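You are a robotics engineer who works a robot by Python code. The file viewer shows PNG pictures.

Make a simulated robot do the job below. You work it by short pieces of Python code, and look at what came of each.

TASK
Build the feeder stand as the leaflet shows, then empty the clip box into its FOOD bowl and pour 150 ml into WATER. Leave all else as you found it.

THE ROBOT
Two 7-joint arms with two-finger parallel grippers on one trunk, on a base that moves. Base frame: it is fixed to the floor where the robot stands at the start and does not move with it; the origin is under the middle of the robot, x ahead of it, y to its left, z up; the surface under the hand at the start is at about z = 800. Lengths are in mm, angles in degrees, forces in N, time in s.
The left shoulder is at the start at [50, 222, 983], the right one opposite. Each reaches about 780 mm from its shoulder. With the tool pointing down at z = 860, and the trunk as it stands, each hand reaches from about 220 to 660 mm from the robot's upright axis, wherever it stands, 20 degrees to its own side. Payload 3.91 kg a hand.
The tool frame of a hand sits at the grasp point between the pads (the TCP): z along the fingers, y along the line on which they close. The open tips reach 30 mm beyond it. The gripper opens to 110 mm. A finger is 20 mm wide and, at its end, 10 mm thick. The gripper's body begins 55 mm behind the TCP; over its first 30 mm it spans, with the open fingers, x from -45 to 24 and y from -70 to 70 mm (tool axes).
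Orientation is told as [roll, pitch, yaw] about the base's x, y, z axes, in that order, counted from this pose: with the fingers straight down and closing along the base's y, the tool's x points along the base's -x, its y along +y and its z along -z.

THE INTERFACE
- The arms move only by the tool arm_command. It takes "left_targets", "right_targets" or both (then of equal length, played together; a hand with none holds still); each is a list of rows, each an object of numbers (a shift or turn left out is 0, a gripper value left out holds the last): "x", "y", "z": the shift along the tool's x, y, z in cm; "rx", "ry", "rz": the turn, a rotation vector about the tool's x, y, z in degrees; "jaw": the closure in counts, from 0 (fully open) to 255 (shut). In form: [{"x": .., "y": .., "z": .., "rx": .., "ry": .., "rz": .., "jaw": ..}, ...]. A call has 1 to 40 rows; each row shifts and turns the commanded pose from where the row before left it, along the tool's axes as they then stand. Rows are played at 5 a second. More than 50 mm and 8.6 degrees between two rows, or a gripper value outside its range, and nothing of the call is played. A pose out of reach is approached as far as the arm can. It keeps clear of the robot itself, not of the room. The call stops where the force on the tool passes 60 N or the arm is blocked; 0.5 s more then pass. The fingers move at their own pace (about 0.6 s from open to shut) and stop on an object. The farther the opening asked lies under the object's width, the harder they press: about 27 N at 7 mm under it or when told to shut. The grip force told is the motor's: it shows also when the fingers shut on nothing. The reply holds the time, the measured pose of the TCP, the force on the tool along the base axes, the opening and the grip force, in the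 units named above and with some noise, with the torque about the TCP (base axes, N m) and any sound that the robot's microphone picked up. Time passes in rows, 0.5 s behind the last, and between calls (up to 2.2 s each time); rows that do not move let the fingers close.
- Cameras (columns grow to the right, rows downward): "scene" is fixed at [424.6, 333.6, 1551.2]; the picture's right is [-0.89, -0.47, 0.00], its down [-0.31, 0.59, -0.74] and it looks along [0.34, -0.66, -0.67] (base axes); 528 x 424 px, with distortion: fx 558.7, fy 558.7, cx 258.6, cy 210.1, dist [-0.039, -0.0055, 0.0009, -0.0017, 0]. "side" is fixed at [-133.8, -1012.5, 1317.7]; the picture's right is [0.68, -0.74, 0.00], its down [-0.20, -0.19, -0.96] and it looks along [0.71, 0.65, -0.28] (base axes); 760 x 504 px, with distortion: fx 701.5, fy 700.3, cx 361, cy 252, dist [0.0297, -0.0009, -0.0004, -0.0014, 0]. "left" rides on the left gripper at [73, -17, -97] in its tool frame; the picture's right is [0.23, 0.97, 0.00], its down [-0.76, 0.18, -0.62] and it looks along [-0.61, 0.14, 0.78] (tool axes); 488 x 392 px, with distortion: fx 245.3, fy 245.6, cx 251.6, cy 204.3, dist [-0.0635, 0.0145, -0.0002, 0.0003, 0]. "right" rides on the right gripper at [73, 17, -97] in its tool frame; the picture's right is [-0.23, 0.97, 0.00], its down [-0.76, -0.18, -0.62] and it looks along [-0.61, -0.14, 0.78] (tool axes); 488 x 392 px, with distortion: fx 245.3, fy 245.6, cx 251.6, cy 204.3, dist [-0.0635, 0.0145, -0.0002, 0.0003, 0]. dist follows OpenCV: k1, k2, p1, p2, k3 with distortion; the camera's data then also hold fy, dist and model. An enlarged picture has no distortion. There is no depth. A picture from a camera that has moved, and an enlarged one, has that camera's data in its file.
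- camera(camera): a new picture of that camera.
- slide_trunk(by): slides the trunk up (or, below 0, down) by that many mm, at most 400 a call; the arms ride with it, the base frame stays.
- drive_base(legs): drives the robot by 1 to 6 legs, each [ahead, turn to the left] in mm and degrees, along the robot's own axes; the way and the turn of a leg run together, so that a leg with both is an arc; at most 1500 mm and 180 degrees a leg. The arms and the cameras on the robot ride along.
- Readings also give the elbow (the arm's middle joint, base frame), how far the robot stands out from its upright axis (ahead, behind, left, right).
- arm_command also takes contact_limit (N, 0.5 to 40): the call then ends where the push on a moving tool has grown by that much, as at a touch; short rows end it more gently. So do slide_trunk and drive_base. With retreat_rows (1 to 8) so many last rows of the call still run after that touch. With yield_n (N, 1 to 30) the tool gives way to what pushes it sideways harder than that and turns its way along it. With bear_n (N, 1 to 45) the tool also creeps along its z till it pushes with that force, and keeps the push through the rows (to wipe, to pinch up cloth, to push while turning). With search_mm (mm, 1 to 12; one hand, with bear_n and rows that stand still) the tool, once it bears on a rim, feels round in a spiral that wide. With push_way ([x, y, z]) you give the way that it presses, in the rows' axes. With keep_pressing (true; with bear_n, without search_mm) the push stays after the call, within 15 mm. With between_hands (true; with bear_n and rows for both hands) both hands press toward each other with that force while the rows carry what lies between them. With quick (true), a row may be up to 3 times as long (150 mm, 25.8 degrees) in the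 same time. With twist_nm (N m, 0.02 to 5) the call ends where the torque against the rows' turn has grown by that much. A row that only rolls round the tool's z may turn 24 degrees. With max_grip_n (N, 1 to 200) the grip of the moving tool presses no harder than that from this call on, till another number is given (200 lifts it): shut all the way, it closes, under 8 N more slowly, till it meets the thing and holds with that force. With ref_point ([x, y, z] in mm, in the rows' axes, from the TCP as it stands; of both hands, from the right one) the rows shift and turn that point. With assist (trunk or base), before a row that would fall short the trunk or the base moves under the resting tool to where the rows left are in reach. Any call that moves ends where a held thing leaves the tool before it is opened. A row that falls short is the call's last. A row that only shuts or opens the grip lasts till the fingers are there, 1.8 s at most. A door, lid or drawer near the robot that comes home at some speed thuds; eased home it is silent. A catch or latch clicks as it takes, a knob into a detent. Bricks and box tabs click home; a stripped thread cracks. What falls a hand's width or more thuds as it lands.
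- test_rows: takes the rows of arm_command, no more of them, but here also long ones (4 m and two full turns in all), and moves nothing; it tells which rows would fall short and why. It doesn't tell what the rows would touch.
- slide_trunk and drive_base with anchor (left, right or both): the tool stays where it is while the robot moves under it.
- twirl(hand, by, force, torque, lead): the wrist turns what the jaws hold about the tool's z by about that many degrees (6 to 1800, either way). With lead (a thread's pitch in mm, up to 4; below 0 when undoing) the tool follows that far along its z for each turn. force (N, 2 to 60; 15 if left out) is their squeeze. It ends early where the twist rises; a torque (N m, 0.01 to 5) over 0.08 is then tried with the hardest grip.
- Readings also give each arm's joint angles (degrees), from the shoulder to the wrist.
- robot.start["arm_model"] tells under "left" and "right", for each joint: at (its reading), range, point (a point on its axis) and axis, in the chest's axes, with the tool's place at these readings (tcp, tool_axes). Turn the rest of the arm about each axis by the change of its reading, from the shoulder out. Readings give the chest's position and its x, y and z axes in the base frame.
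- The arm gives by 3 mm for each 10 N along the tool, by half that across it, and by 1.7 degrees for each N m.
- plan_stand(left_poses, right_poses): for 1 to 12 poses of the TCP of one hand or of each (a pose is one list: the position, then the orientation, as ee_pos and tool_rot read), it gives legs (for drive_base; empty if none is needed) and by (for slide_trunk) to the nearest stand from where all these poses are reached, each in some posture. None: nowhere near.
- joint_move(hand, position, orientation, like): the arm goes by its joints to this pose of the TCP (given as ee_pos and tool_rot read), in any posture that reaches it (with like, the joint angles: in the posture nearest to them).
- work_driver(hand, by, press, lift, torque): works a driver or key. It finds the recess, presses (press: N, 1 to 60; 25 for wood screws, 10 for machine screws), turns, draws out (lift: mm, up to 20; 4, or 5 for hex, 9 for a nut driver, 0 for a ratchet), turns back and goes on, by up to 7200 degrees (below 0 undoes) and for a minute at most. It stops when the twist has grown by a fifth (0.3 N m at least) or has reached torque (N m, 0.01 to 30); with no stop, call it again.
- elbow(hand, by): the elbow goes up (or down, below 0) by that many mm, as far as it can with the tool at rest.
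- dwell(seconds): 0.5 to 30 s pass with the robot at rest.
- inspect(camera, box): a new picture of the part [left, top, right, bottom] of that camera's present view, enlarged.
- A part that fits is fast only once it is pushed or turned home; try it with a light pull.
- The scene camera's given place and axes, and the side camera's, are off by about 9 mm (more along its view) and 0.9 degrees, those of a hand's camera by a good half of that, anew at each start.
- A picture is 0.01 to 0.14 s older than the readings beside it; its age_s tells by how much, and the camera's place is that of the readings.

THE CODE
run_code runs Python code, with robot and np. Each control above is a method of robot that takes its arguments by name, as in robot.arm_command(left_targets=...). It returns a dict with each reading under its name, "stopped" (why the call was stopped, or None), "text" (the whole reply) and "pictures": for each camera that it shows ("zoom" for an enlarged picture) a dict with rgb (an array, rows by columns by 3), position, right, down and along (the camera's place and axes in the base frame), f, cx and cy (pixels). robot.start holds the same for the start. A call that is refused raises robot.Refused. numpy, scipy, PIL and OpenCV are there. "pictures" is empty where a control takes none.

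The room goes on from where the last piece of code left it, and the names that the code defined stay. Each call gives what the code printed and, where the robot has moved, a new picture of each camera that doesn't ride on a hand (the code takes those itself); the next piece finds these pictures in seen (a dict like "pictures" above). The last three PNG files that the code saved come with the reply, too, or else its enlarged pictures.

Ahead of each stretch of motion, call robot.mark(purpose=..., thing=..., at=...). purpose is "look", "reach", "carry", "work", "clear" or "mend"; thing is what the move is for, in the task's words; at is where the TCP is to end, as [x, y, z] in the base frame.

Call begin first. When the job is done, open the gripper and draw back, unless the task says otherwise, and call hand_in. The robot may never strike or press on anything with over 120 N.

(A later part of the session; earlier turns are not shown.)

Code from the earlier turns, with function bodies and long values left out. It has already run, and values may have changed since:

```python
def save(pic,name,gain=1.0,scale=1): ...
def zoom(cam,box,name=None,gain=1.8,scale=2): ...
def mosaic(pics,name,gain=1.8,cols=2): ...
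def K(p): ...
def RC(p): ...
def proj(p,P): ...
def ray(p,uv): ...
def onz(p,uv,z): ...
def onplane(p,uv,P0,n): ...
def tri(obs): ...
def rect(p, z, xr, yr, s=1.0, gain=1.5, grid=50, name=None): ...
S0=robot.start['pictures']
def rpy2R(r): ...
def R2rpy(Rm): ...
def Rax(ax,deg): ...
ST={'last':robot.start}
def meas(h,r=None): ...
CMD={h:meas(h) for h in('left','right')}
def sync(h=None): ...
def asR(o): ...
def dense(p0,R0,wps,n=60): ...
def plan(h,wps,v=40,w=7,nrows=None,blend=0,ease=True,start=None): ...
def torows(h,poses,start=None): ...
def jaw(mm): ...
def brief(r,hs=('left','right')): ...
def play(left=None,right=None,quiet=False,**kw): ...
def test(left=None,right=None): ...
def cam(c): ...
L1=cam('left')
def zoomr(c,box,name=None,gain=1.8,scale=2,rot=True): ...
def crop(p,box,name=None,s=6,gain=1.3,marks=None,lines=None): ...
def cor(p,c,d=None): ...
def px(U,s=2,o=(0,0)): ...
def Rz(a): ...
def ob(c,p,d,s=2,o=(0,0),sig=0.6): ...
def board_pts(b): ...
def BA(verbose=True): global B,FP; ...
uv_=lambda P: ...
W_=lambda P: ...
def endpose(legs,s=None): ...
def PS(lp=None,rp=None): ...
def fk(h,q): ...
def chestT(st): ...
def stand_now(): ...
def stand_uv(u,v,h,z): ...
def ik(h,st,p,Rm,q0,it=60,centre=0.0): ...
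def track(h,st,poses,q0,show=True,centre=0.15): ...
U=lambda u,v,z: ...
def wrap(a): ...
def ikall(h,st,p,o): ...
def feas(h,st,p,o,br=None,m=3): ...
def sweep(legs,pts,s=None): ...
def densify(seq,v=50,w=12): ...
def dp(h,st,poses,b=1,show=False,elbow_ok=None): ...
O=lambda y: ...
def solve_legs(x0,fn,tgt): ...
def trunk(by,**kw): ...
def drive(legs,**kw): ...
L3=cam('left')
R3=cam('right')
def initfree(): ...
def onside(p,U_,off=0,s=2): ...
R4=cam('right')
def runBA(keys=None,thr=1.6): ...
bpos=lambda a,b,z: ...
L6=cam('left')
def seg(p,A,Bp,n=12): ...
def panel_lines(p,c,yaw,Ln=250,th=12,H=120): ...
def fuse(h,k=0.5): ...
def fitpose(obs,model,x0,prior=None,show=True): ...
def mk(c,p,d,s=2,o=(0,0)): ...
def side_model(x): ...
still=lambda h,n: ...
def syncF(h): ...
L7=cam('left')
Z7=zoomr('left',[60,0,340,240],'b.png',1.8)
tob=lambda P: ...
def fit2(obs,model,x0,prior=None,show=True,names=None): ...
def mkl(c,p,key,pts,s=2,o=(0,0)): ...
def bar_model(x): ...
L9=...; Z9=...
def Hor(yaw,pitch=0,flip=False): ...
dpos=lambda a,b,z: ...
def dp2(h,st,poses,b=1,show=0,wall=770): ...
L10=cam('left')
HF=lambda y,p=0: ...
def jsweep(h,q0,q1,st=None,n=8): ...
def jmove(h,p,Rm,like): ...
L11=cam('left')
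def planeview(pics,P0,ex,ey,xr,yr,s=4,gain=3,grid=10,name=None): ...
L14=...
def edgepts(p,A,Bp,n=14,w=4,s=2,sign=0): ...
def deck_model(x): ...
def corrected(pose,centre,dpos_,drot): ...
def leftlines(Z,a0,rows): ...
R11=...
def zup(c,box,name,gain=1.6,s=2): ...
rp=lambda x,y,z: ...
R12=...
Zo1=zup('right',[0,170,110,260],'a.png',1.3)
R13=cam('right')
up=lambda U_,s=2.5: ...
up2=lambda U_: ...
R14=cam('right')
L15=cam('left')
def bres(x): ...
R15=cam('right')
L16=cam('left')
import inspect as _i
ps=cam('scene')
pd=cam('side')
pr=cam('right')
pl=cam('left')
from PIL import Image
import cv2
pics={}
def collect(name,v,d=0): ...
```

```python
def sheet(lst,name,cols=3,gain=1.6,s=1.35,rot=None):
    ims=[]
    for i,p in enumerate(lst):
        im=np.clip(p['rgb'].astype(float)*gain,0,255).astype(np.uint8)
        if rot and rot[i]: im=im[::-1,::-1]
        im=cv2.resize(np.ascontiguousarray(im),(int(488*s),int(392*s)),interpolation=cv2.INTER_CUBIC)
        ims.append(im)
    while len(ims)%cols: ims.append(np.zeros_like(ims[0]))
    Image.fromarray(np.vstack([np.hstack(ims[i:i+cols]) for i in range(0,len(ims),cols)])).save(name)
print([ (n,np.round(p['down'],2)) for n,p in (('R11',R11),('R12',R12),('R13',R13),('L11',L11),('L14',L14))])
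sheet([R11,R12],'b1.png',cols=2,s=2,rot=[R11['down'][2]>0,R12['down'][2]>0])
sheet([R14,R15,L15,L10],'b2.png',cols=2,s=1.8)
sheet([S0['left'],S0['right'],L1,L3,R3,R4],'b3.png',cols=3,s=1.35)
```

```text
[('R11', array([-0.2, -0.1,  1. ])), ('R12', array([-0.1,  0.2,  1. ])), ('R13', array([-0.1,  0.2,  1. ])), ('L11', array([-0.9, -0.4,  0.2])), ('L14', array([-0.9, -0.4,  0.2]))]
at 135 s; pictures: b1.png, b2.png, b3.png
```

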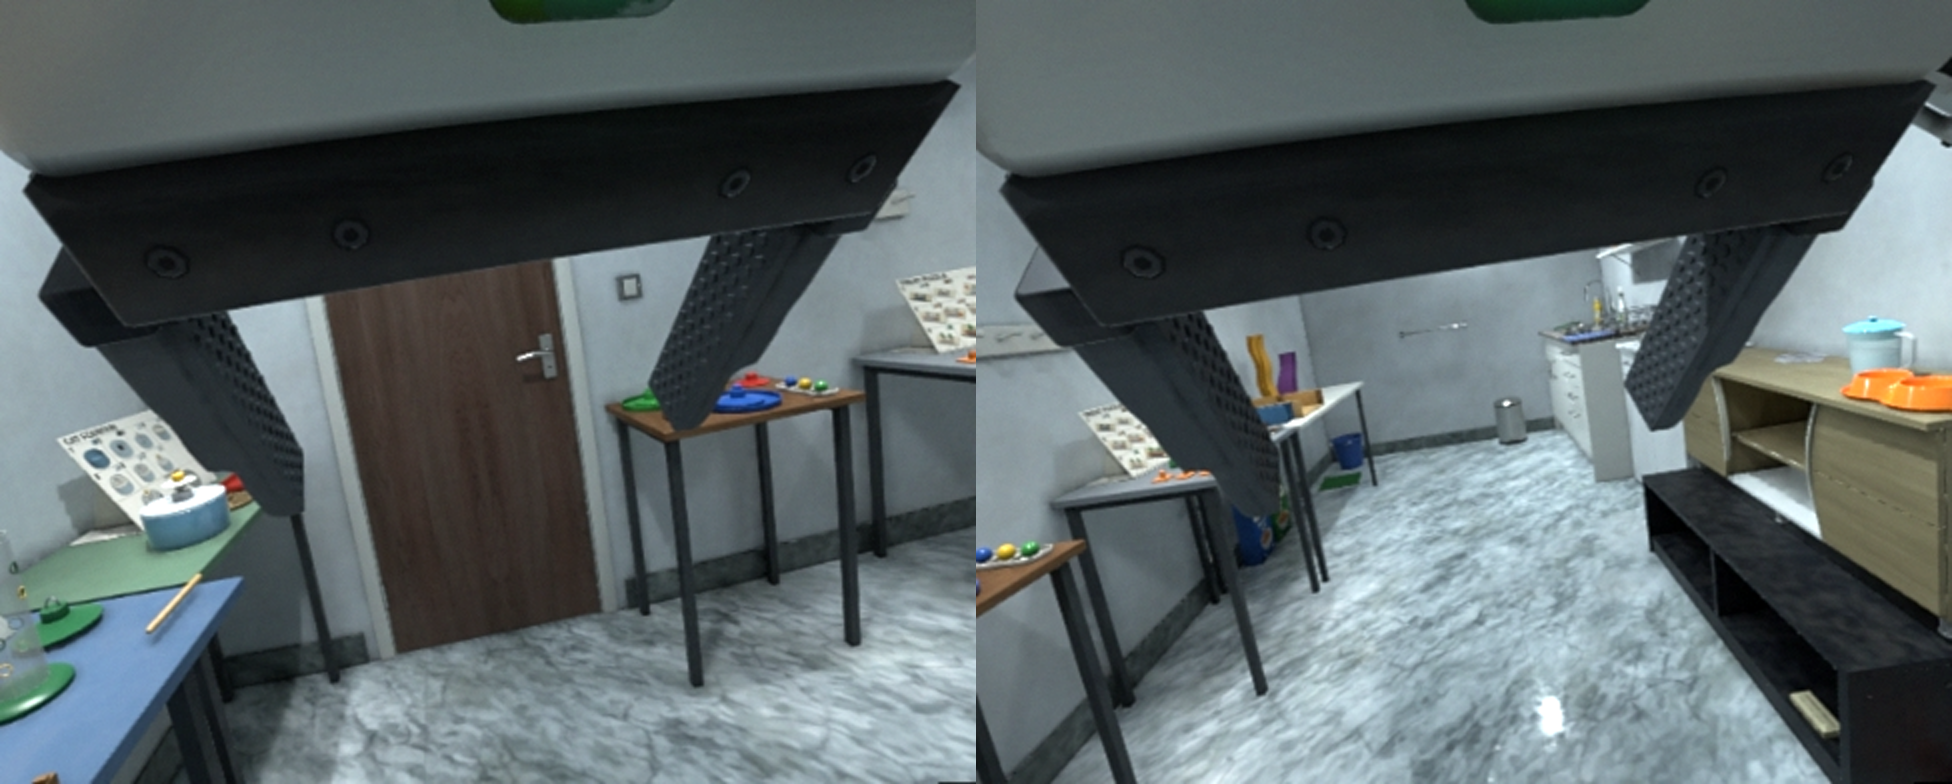

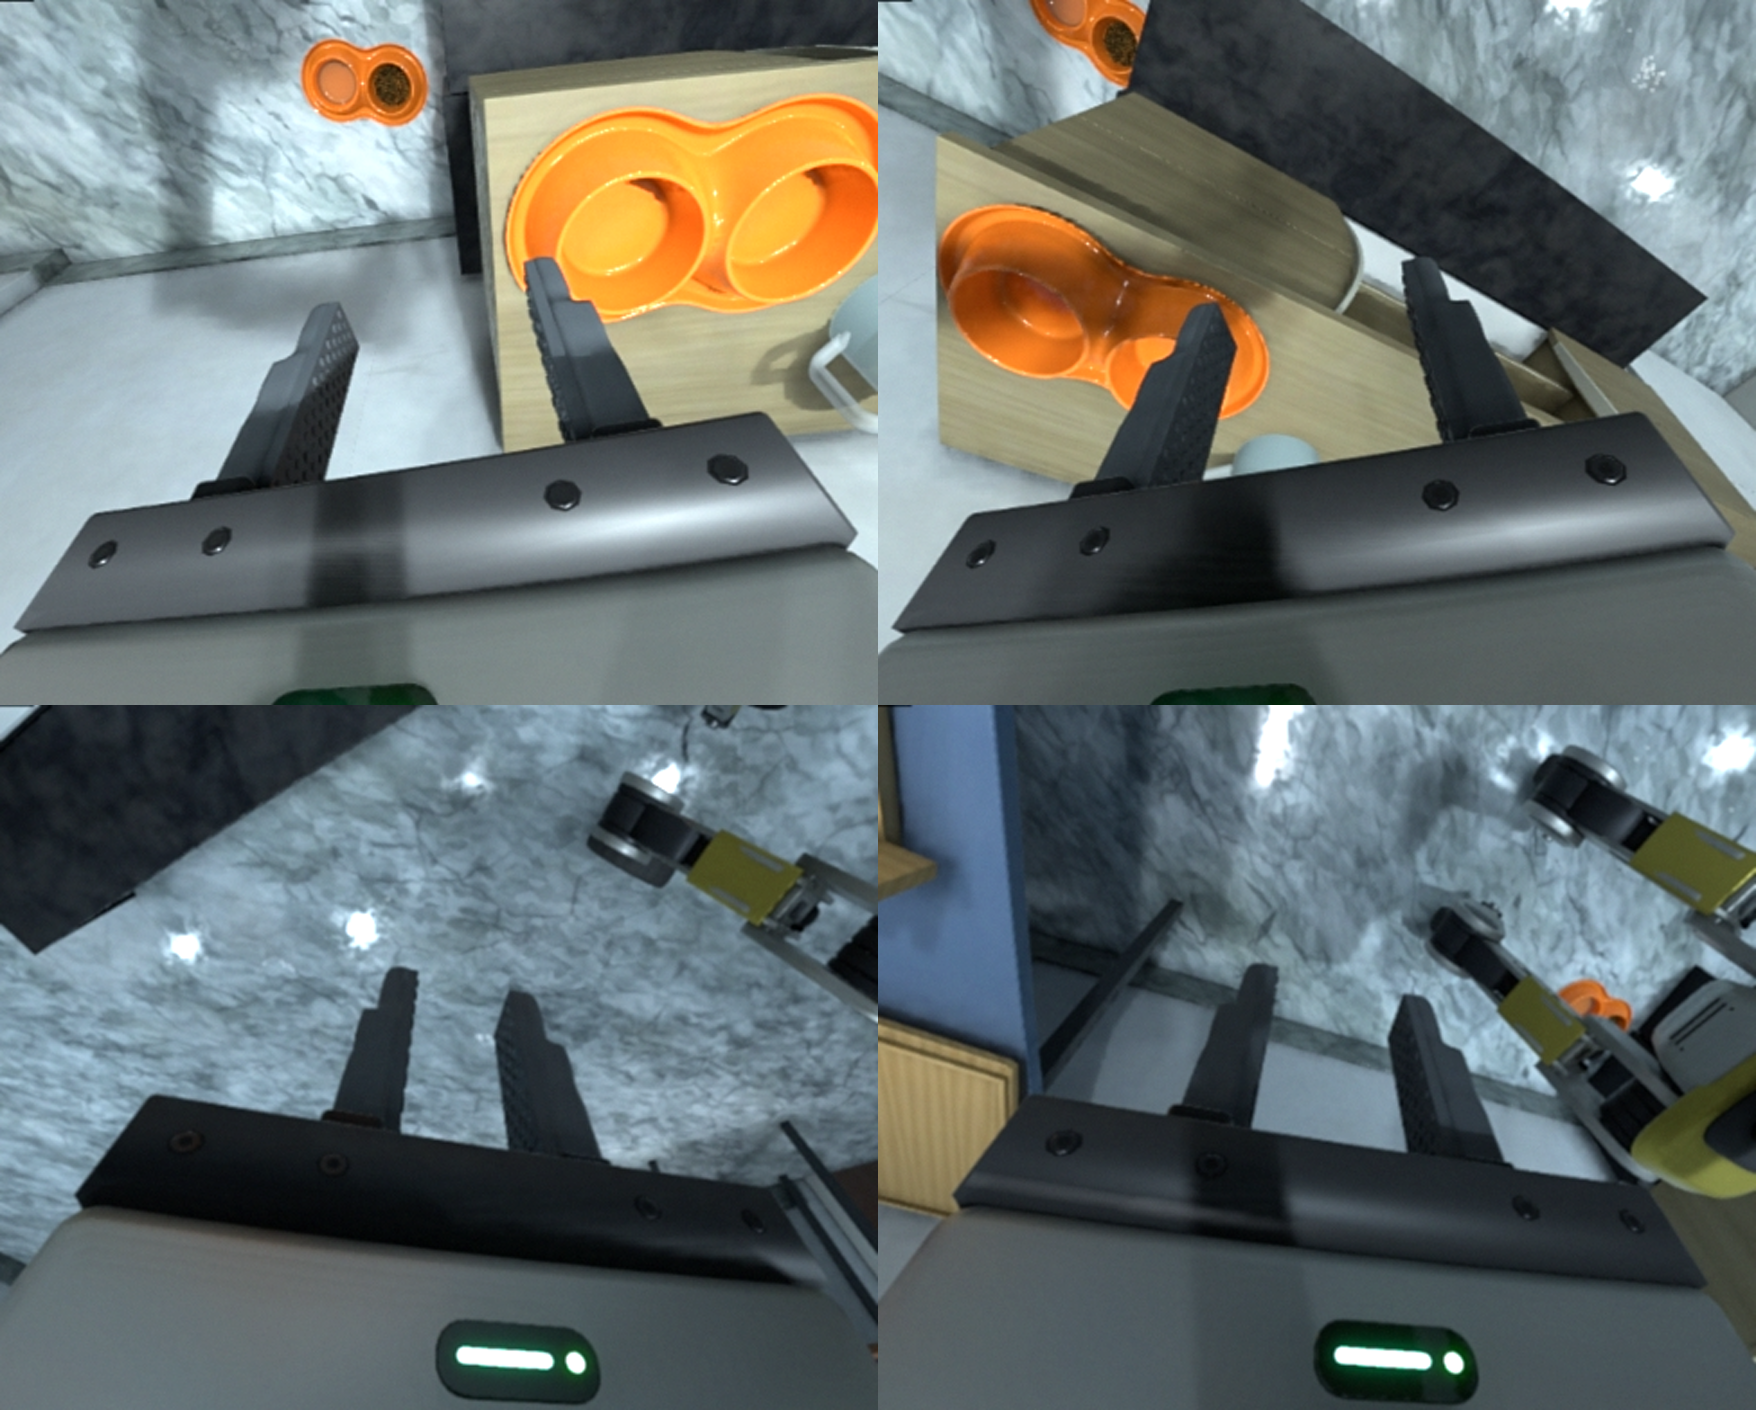

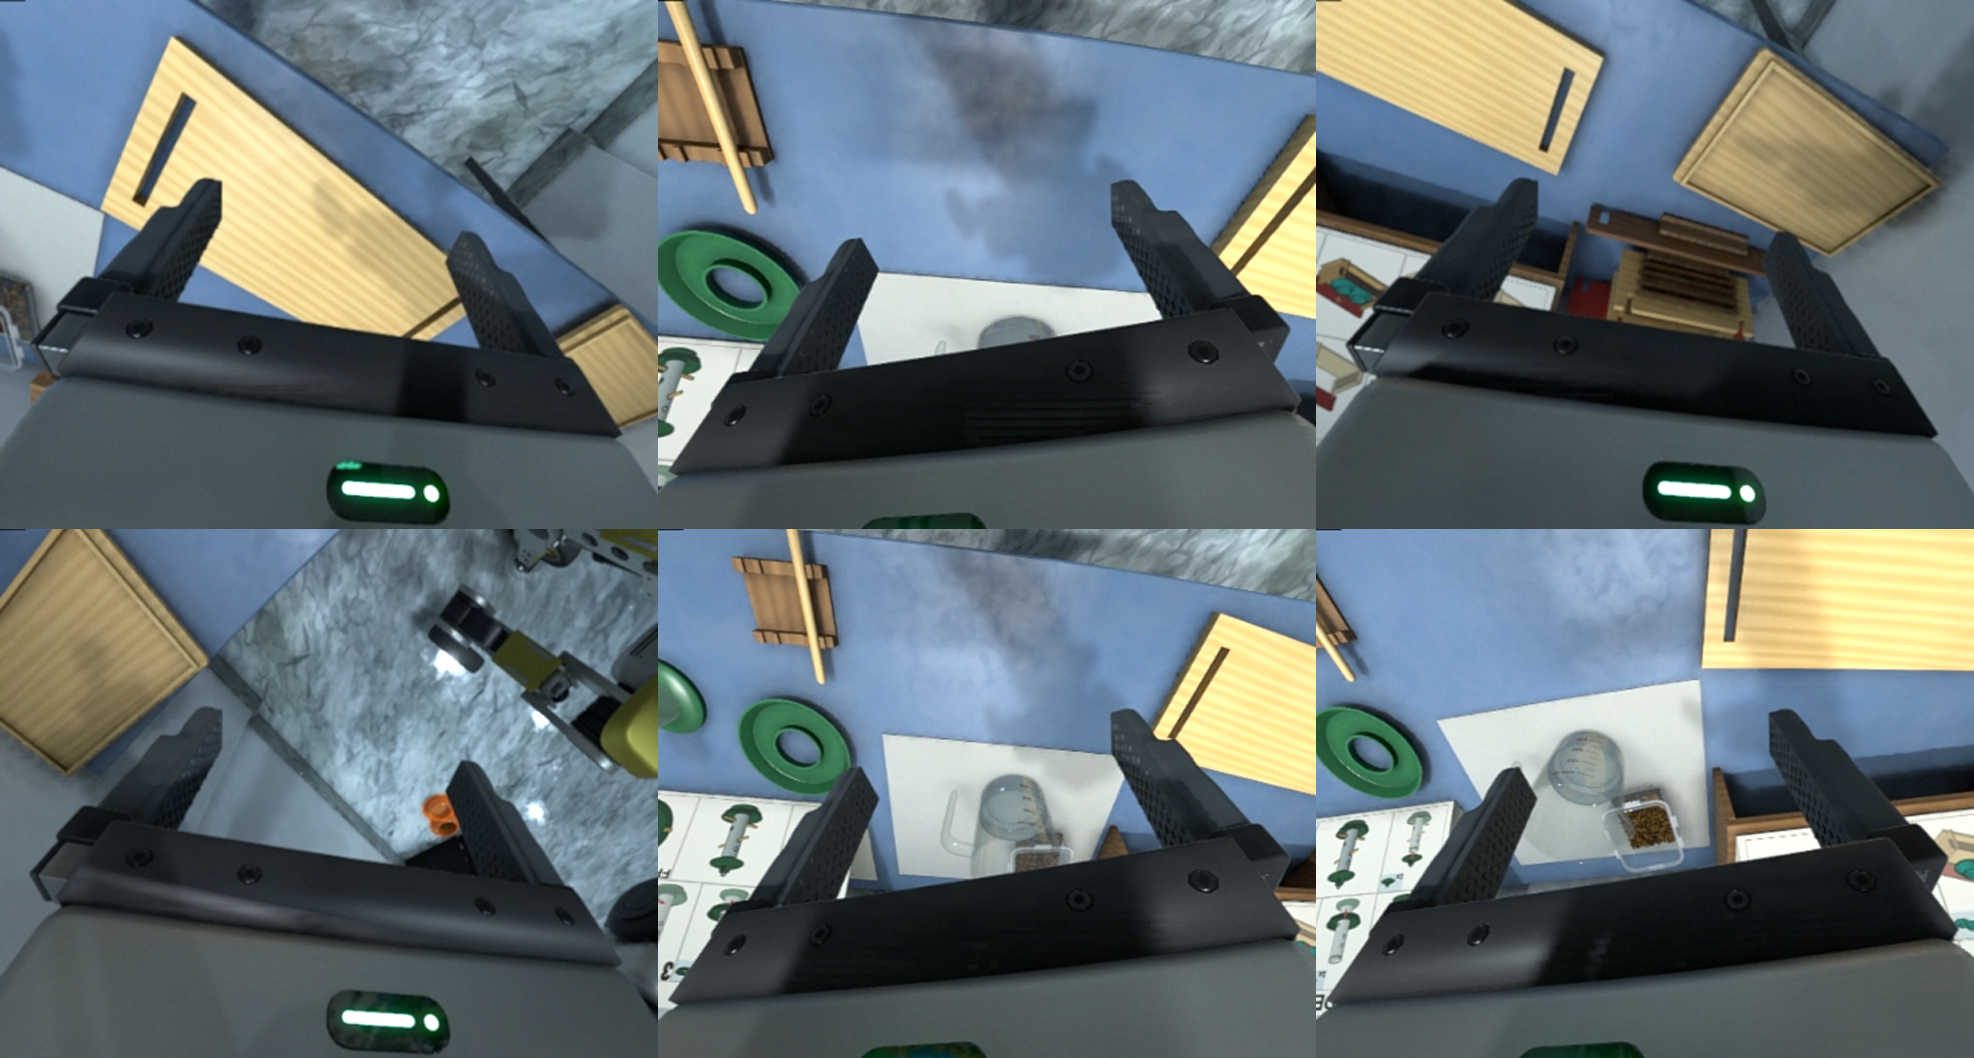

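```python
z1=robot.inspect(camera='scene',box=[170,165,295,265])['pictures']['zoom']
z2=robot.inspect(camera='side',box=[270,230,400,370])['pictures']['zoom']
def g(p,gain,s=2,gam=1.0):
    im=np.clip(255*(np.clip(p['rgb']/255.*gain,0,1))**gam,0,255).astype(np.uint8)
    return cv2.resize(im,None,fx=s,fy=s,interpolation=cv2.INTER_CUBIC)
Image.fromarray(g(z1,2.2,2.5)).save('a.png')
Image.fromarray(g(z2,3,2,0.6)).save('b.png')
sheet([L6,L7,L9,Z7,Z9,Zo1],'c.png',cols=3,gain=1.9)
```

```text
at 135 s; pictures: a.png, b.png, c.png
```

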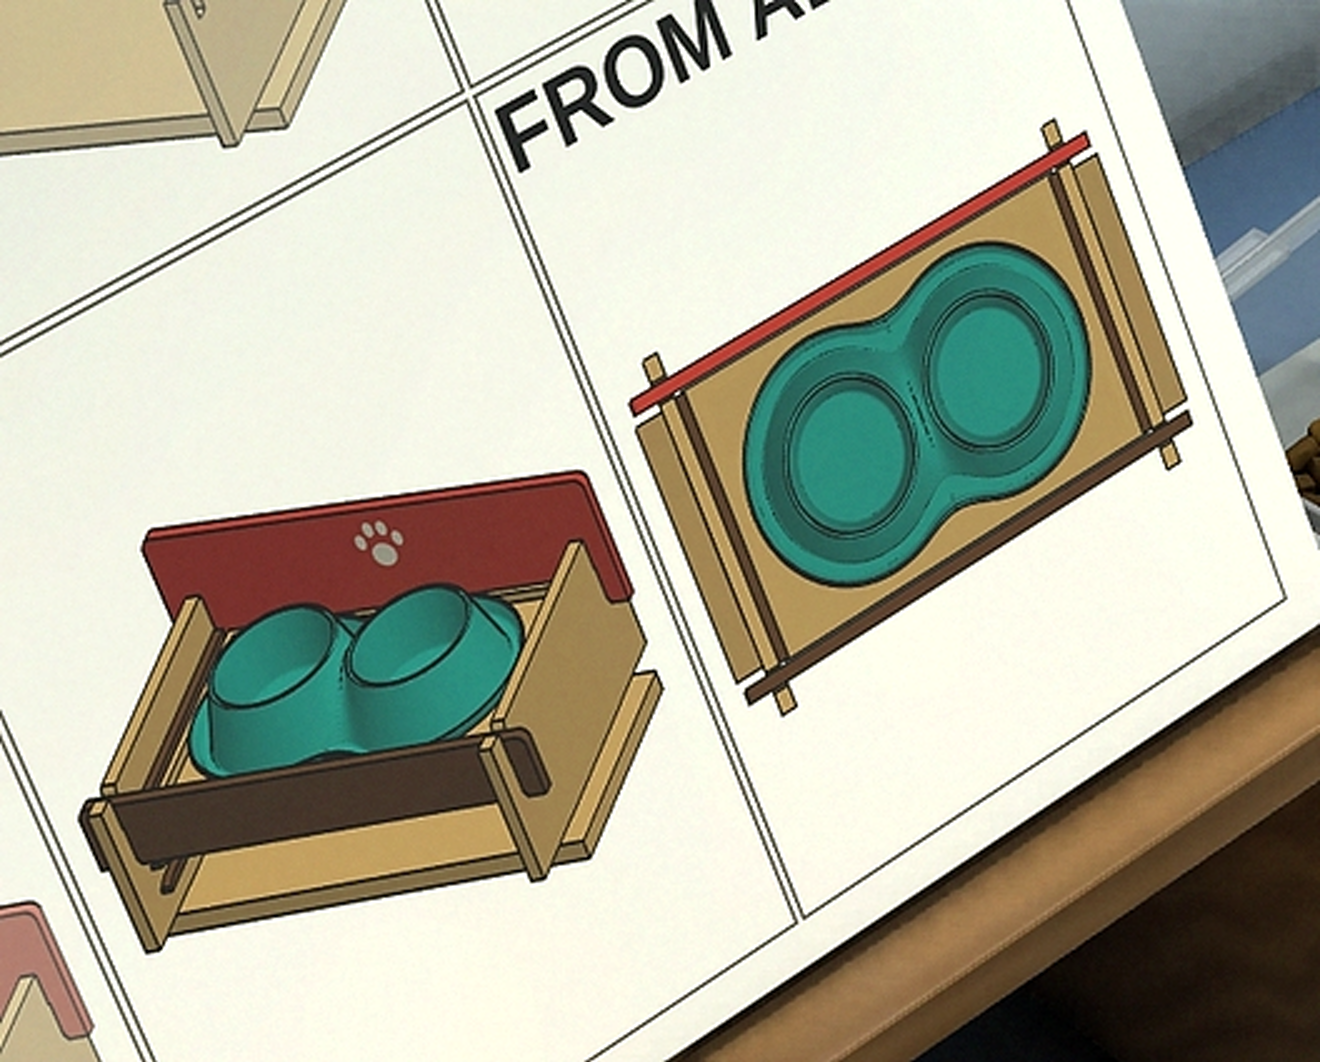

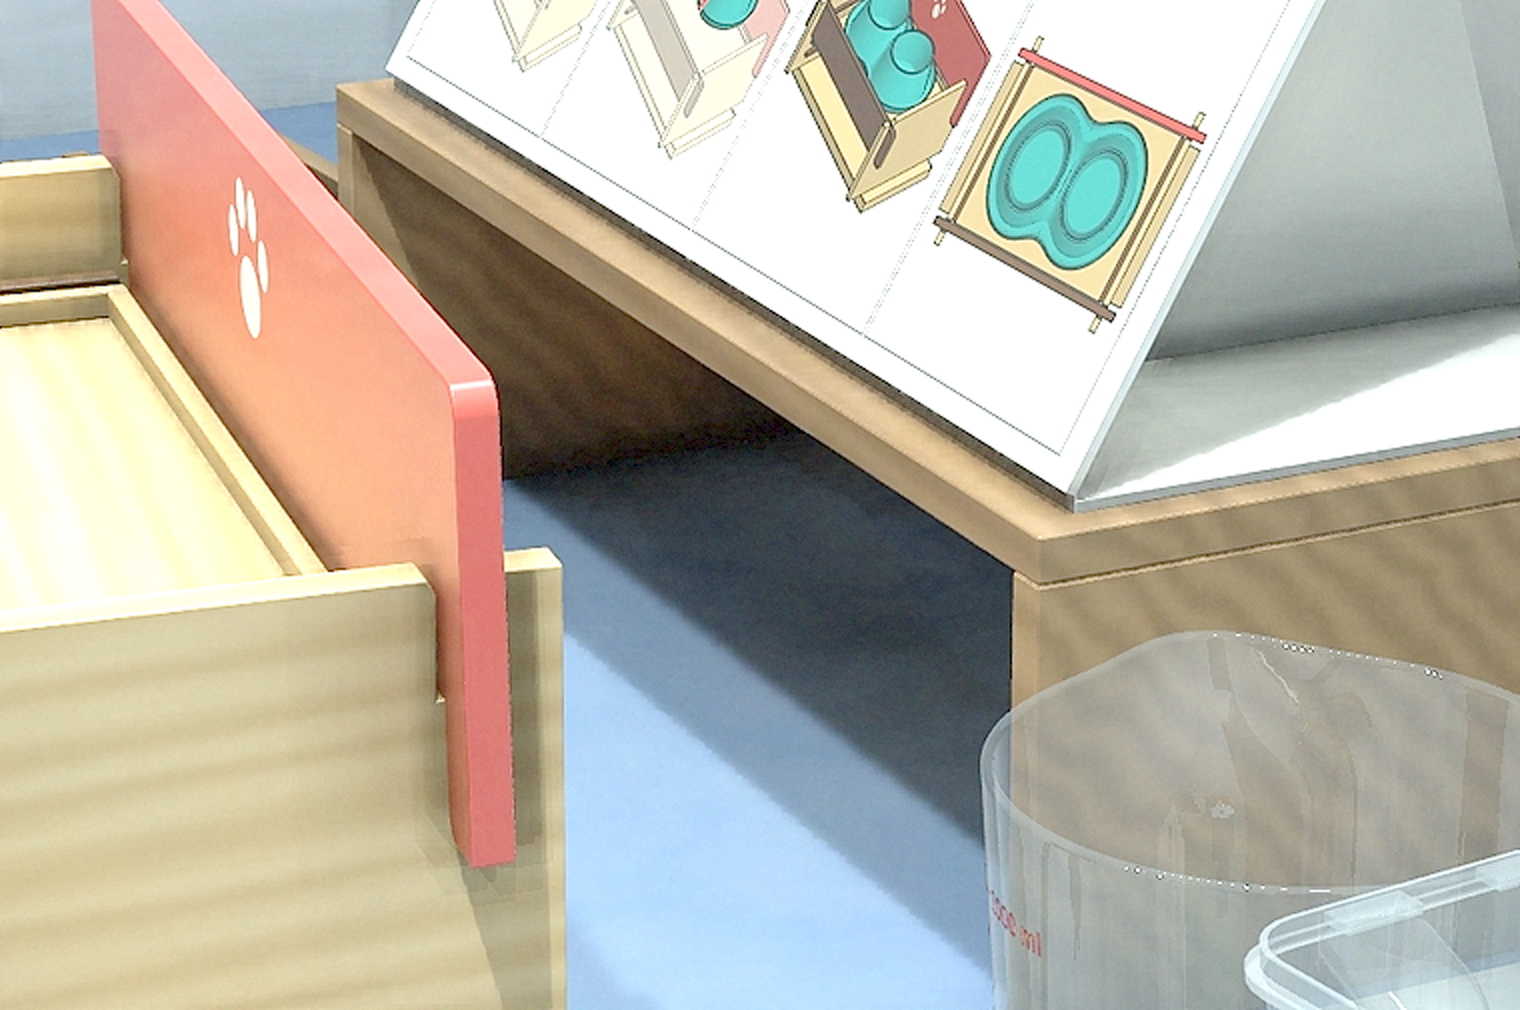

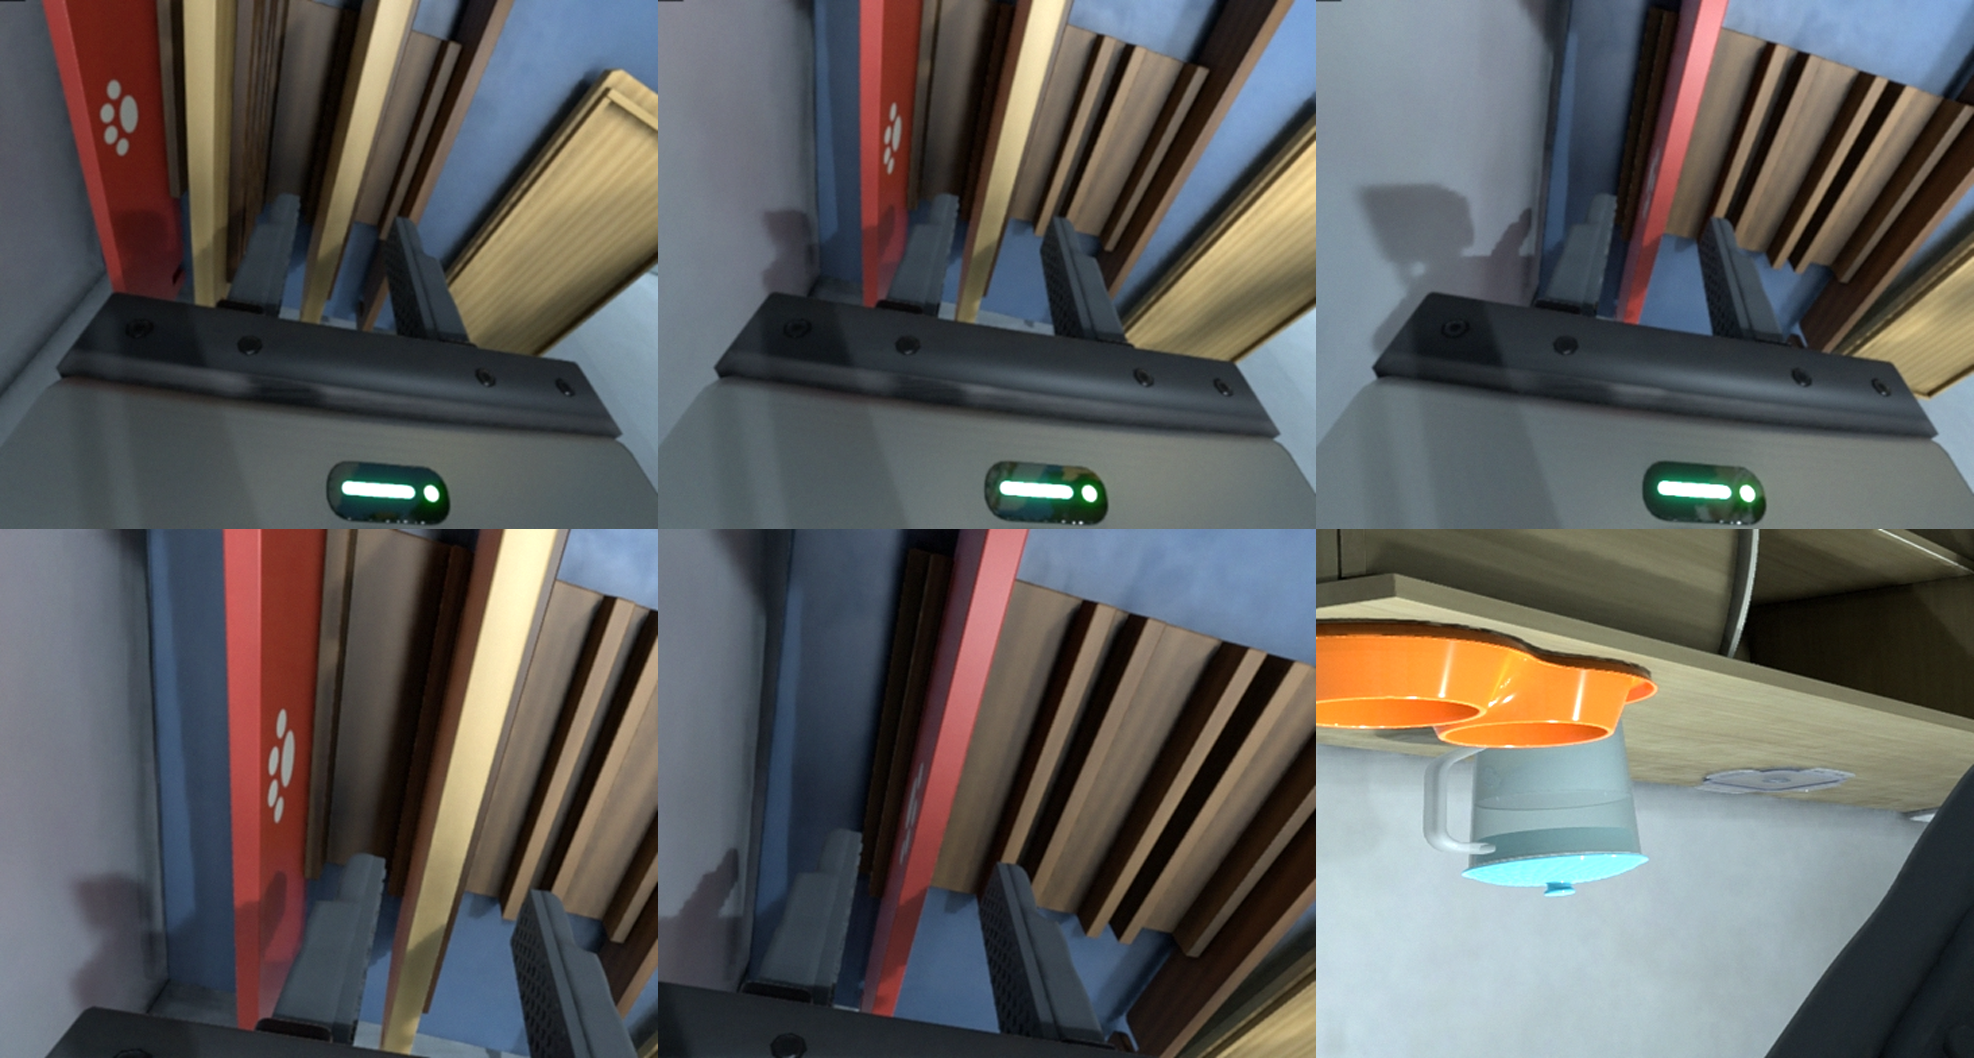

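```python
print(ST['last'].keys())
print([ (j['range']) for j in robot.start['arm_model']['left']['joints']] if 'joints' in robot.start['arm_model']['left'] else robot.start['arm_model']['left'].keys())
print(CMD)
print(np.round(HF(30,20),3) if True else '')
print(np.round(Hor(30,20),3))
print(np.round(O(30),3))
print(stand_now())
```

```text
dict_keys(['stopped', 'text', 'clock', 'left_ee_pos', 'left_tool_rot', 'left_force', 'left_wrist_torque', 'left_grip_width', 'left_gripper_force', 'left_joint angles', 'left_elbow', 'right_ee_pos', 'right_tool_rot', 'right_force', 'right_wrist_torque', 'right_grip_width', 'right_gripper_force', 'right_joint angles', 'right_elbow', "right joints allow a turn about the tool's z of", 'trunk travel left (down, up)', 'robot x, y, heading', 'stands out', 'chest position', 'chest axes', 'stops so far', 'pictures'])
dict_keys(['at', 'range', 'point', 'axis', 'slides', 'tcp', 'tool_axes'])
<lambda> (y, p=0)
<lambda> (y)
<lambda> (h, n)
{'left': (array([-1286.9,   371. ,  1071.2]), array([[ 0.4,  0.9, -0. ],
       [ 0.9, -0.4,  0. ],
       [ 0. , -0. , -1. ]])), 'right': (array([-908.9,  986.1, 1020.3]), array([[ 0.3,  0.9,  0. ],
       [ 0.9, -0.3, -0. ],
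       [ 0. ,  0. , -1. ]]))}
[[-0.5  0.3  0.8]
 [ 0.9  0.2  0.5]
 [-0.   0.9 -0.3]]
[[ 0.5 -0.3  0.8]
 [-0.9 -0.2  0.5]
 [ 0.  -0.9 -0.3]]
[ 0  0 30]
[-842.3, 329.4, 148.0, 1128.5]
at 135 s; pictures: none, as the robot has not moved
```

```python
print(robot.start['arm_model']['left']['range'], robot.start['arm_model']['right']['range'])
st=stand_now()
def rf(x,y,z,st=None):
    st=st or stand_now(); h=np.radians(st[2])
    return np.array([st[0]+x*np.cos(h)-y*np.sin(h), st[1]+x*np.sin(h)+y*np.cos(h), z])
def Rlook(az,el):
    # tool z at azimuth az, elevation el ; camera below (flipped)
    z=np.array([np.cos(np.radians(el))*np.cos(np.radians(az)),np.cos(np.radians(el))*np.sin(np.radians(az)),np.sin(np.radians(el))])
    y=np.array([-np.sin(np.radians(az)),np.cos(np.radians(az)),0])
    return np.column_stack([np.cross(y,z),y,z])
print(np.round(Rlook(248,-89.9),2), np.round(CMD['left'][1],2))
H=st[2]
for P1,P2 in (((300,560,1330,95),(560,380,1330,15)),((330,500,1300,90),(560,330,1300,15)),((380,450,1300,85),(560,300,1300,10))):
    w=[(rf(*P1[:3]),Rlook(H+P1[3],-28),jaw(100)),(rf(*P2[:3]),Rlook(H+P2[3],-28),jaw(100))]
    rows=plan('left',w,v=45,w=8)
    print(len(rows)); test(left=rows)
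```

```text
[[-66.0, 170.0], [-23.0, 147.0], [-147.0, 147.0], [2.0, 144.0], [-164.0, 164.0], [-115.0, 115.0], [-172.0, 172.0]] [[-66.0, 170.0], [-23.0, 147.0], [-147.0, 147.0], [2.0, 144.0], [-164.0, 164.0], [-115.0, 115.0], [-172.0, 172.0]]
[[ 0.4  0.9 -0. ]
 [ 0.9 -0.4 -0. ]
 [-0.   0.  -1. ]] [[ 0.4  0.9 -0. ]
 [ 0.9 -0.4  0. ]
 [ 0.  -0.  -1. ]]
22
left hand would fall short: row 7, 8, 9, 10, 11 (row 7: joint 1, 3, 6 at its end (1 is at the shoulder); short by 28.0 mm and 4.0 degrees; another posture of the arm reaches the last pose; with assist the robot looks for a place from which the rows are in reach)
20
left hand would fall short: row 7, 8, 9 (row 7: joint 1, 3, 6 at its end (1 is at the shoulder); short by 12.0 mm and 2.0 degrees; another posture of the arm reaches the last pose; with assist the robot looks for a place from which the rows are in reach)
19
every row is in reach
at 135 s; pictures: scene, side
```

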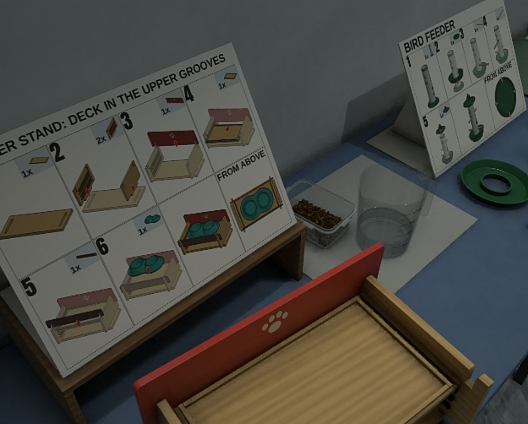

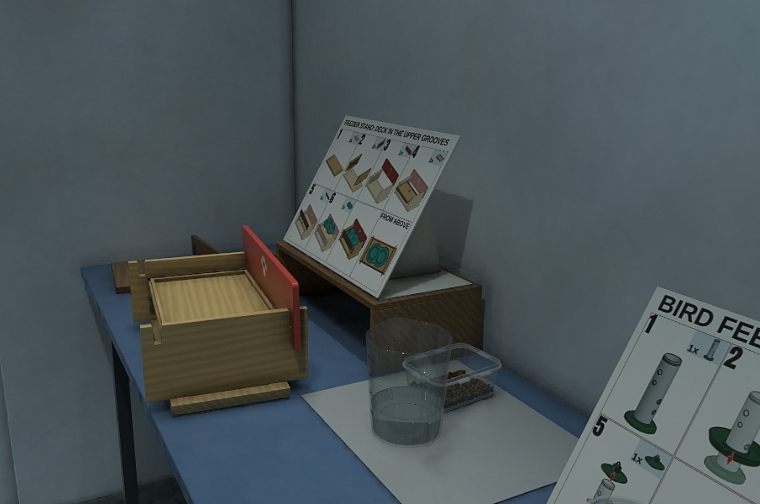

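```python
P1=(380,450,1300,85); P2=(560,300,1300,10)
robot.mark(purpose='look',thing='double bowl',at=rf(*P1[:3]).tolist())
r=play(left=plan('left',[(rf(*P1[:3]),Rlook(H+P1[3],-28),jaw(100))],v=45,w=8))
L17=cam('left')
Image.fromarray(g(L17,1.7,3.4)[::-1,::-1]).save('a.png')
```

```text
t 138.0 stopped: None base [-842.8, 329.6, 148.0] chest z 1128.8
  left [-1404.0, 150.5, 1301.0] [0.0, -62.0, -127.3] F [0.2, 0.8, 0.3] T [-0.06, 0.01, 0.03] w 99.7 0.0 
     q [167.7, 43.0, -145.5, 98.0, -104.0, 115.1, -83.0] elb [-1159.9, 36.4, 1345.3]
   left joints allow a turn about the tool's z of : [90.0, -250.0]
   stops so far : 1
at 138 s; pictures: scene, side, a.png
```

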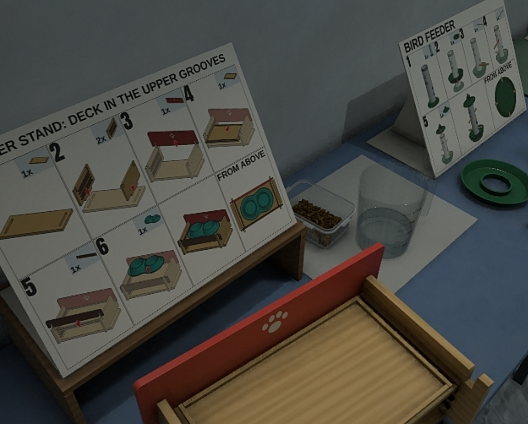

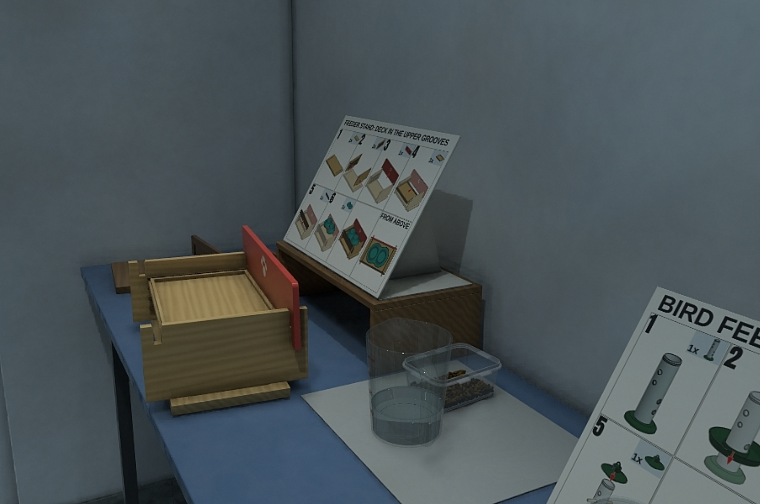

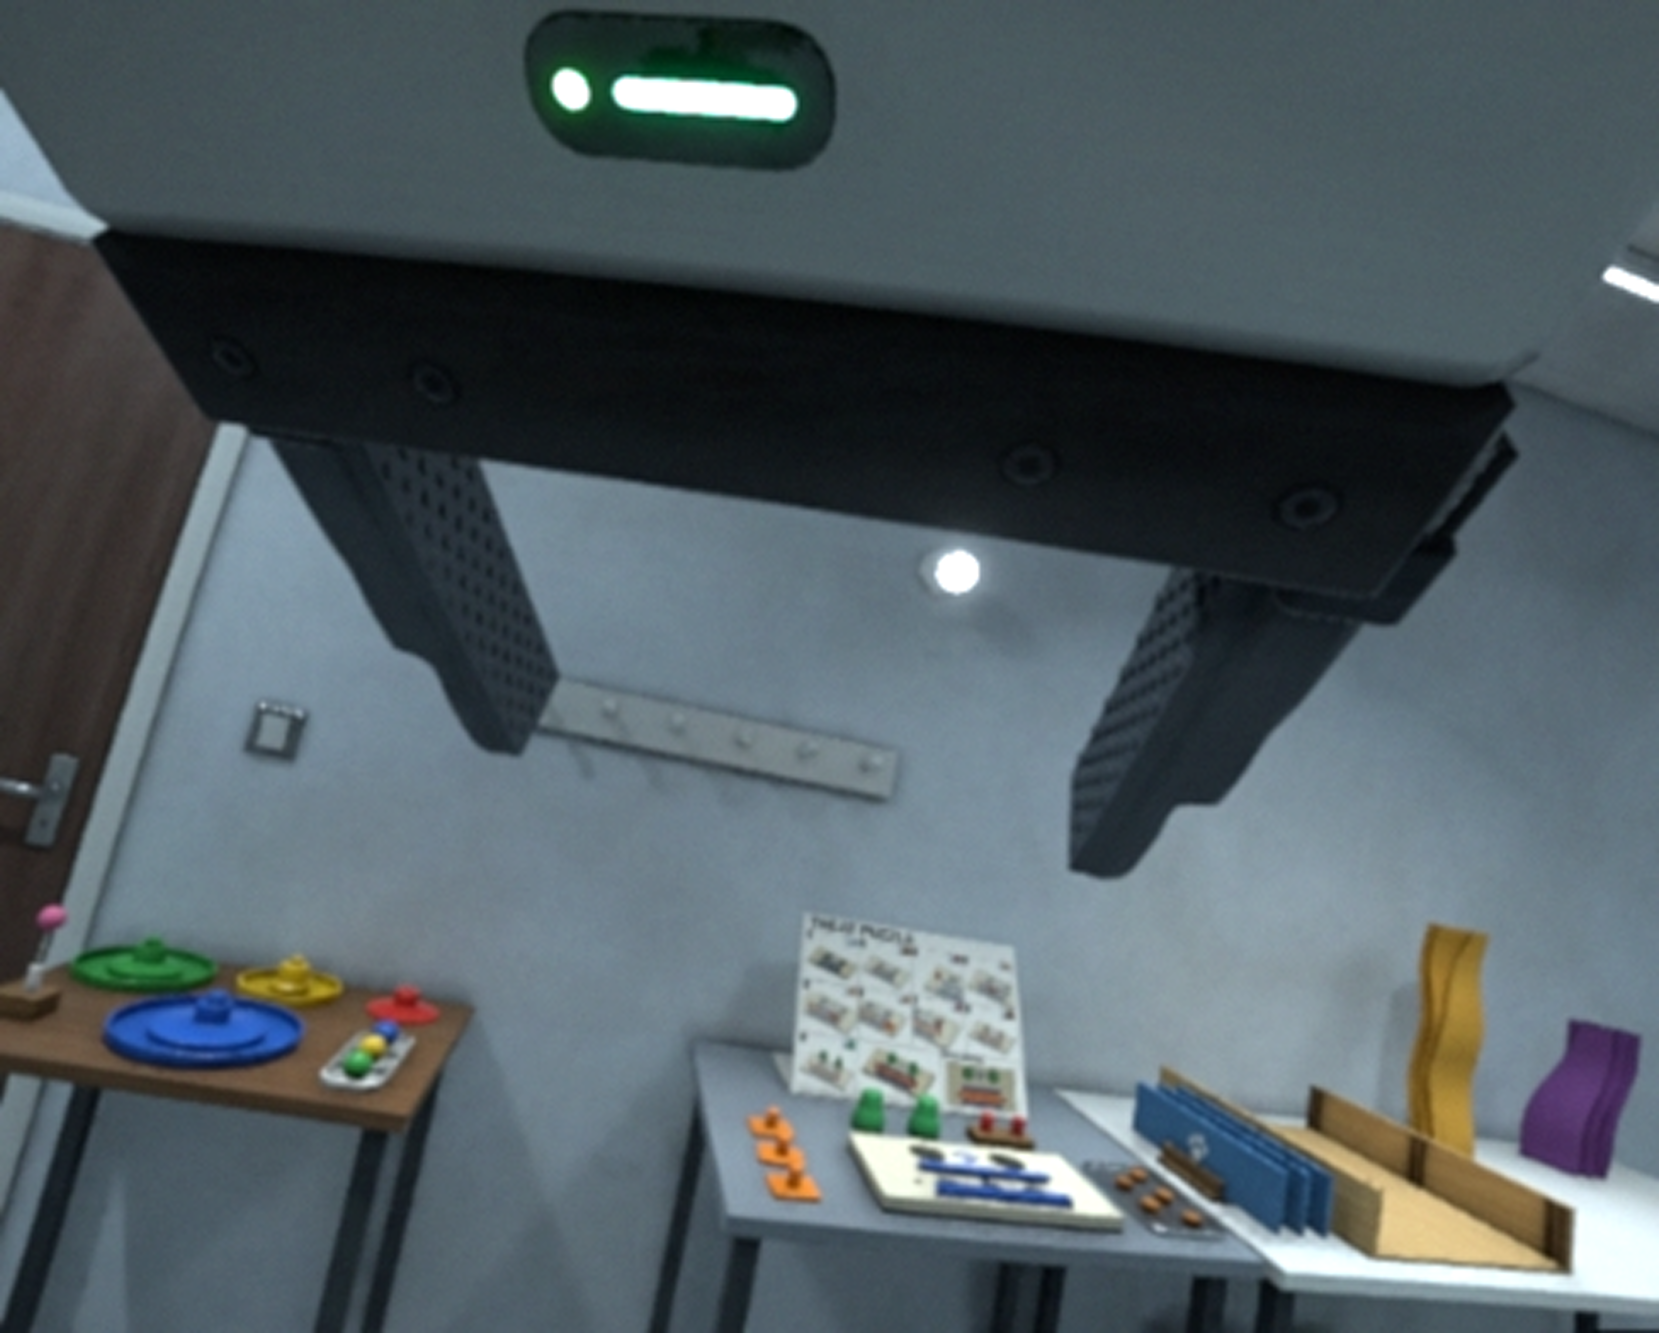

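```python
P2=(560,300,1330,22)
rows=plan('left',[(rf(*P2[:3]),Rlook(H+P2[3],-28),jaw(100))],v=45,w=8)
test(left=rows)
robot.mark(purpose='look',thing='double bowl',at=rf(*P2[:3]).tolist())
r=play(left=rows)
L18=cam('left')
Image.fromarray(g(L18,1.5,3.4)[::-1,::-1]).save('a.png')
```

```text
every row is in reach
t 140.4 stopped: None base [-842.8, 329.6, 148.0] chest z 1128.3
  left [-1475.8, 372.4, 1328.5] [0.3, -61.9, 169.6] F [0.9, -0.3, 0.2] T [0.02, 0.01, 0.0] w 99.7 0.0 
     q [145.0, 41.0, -113.8, 85.1, -105.6, 76.9, -119.3] elb [-1217.4, 88.8, 1318.1]
   left joints allow a turn about the tool's z of : [50.0, -300.0]
   stops so far : 1
at 140 s; pictures: scene, side, a.png
```

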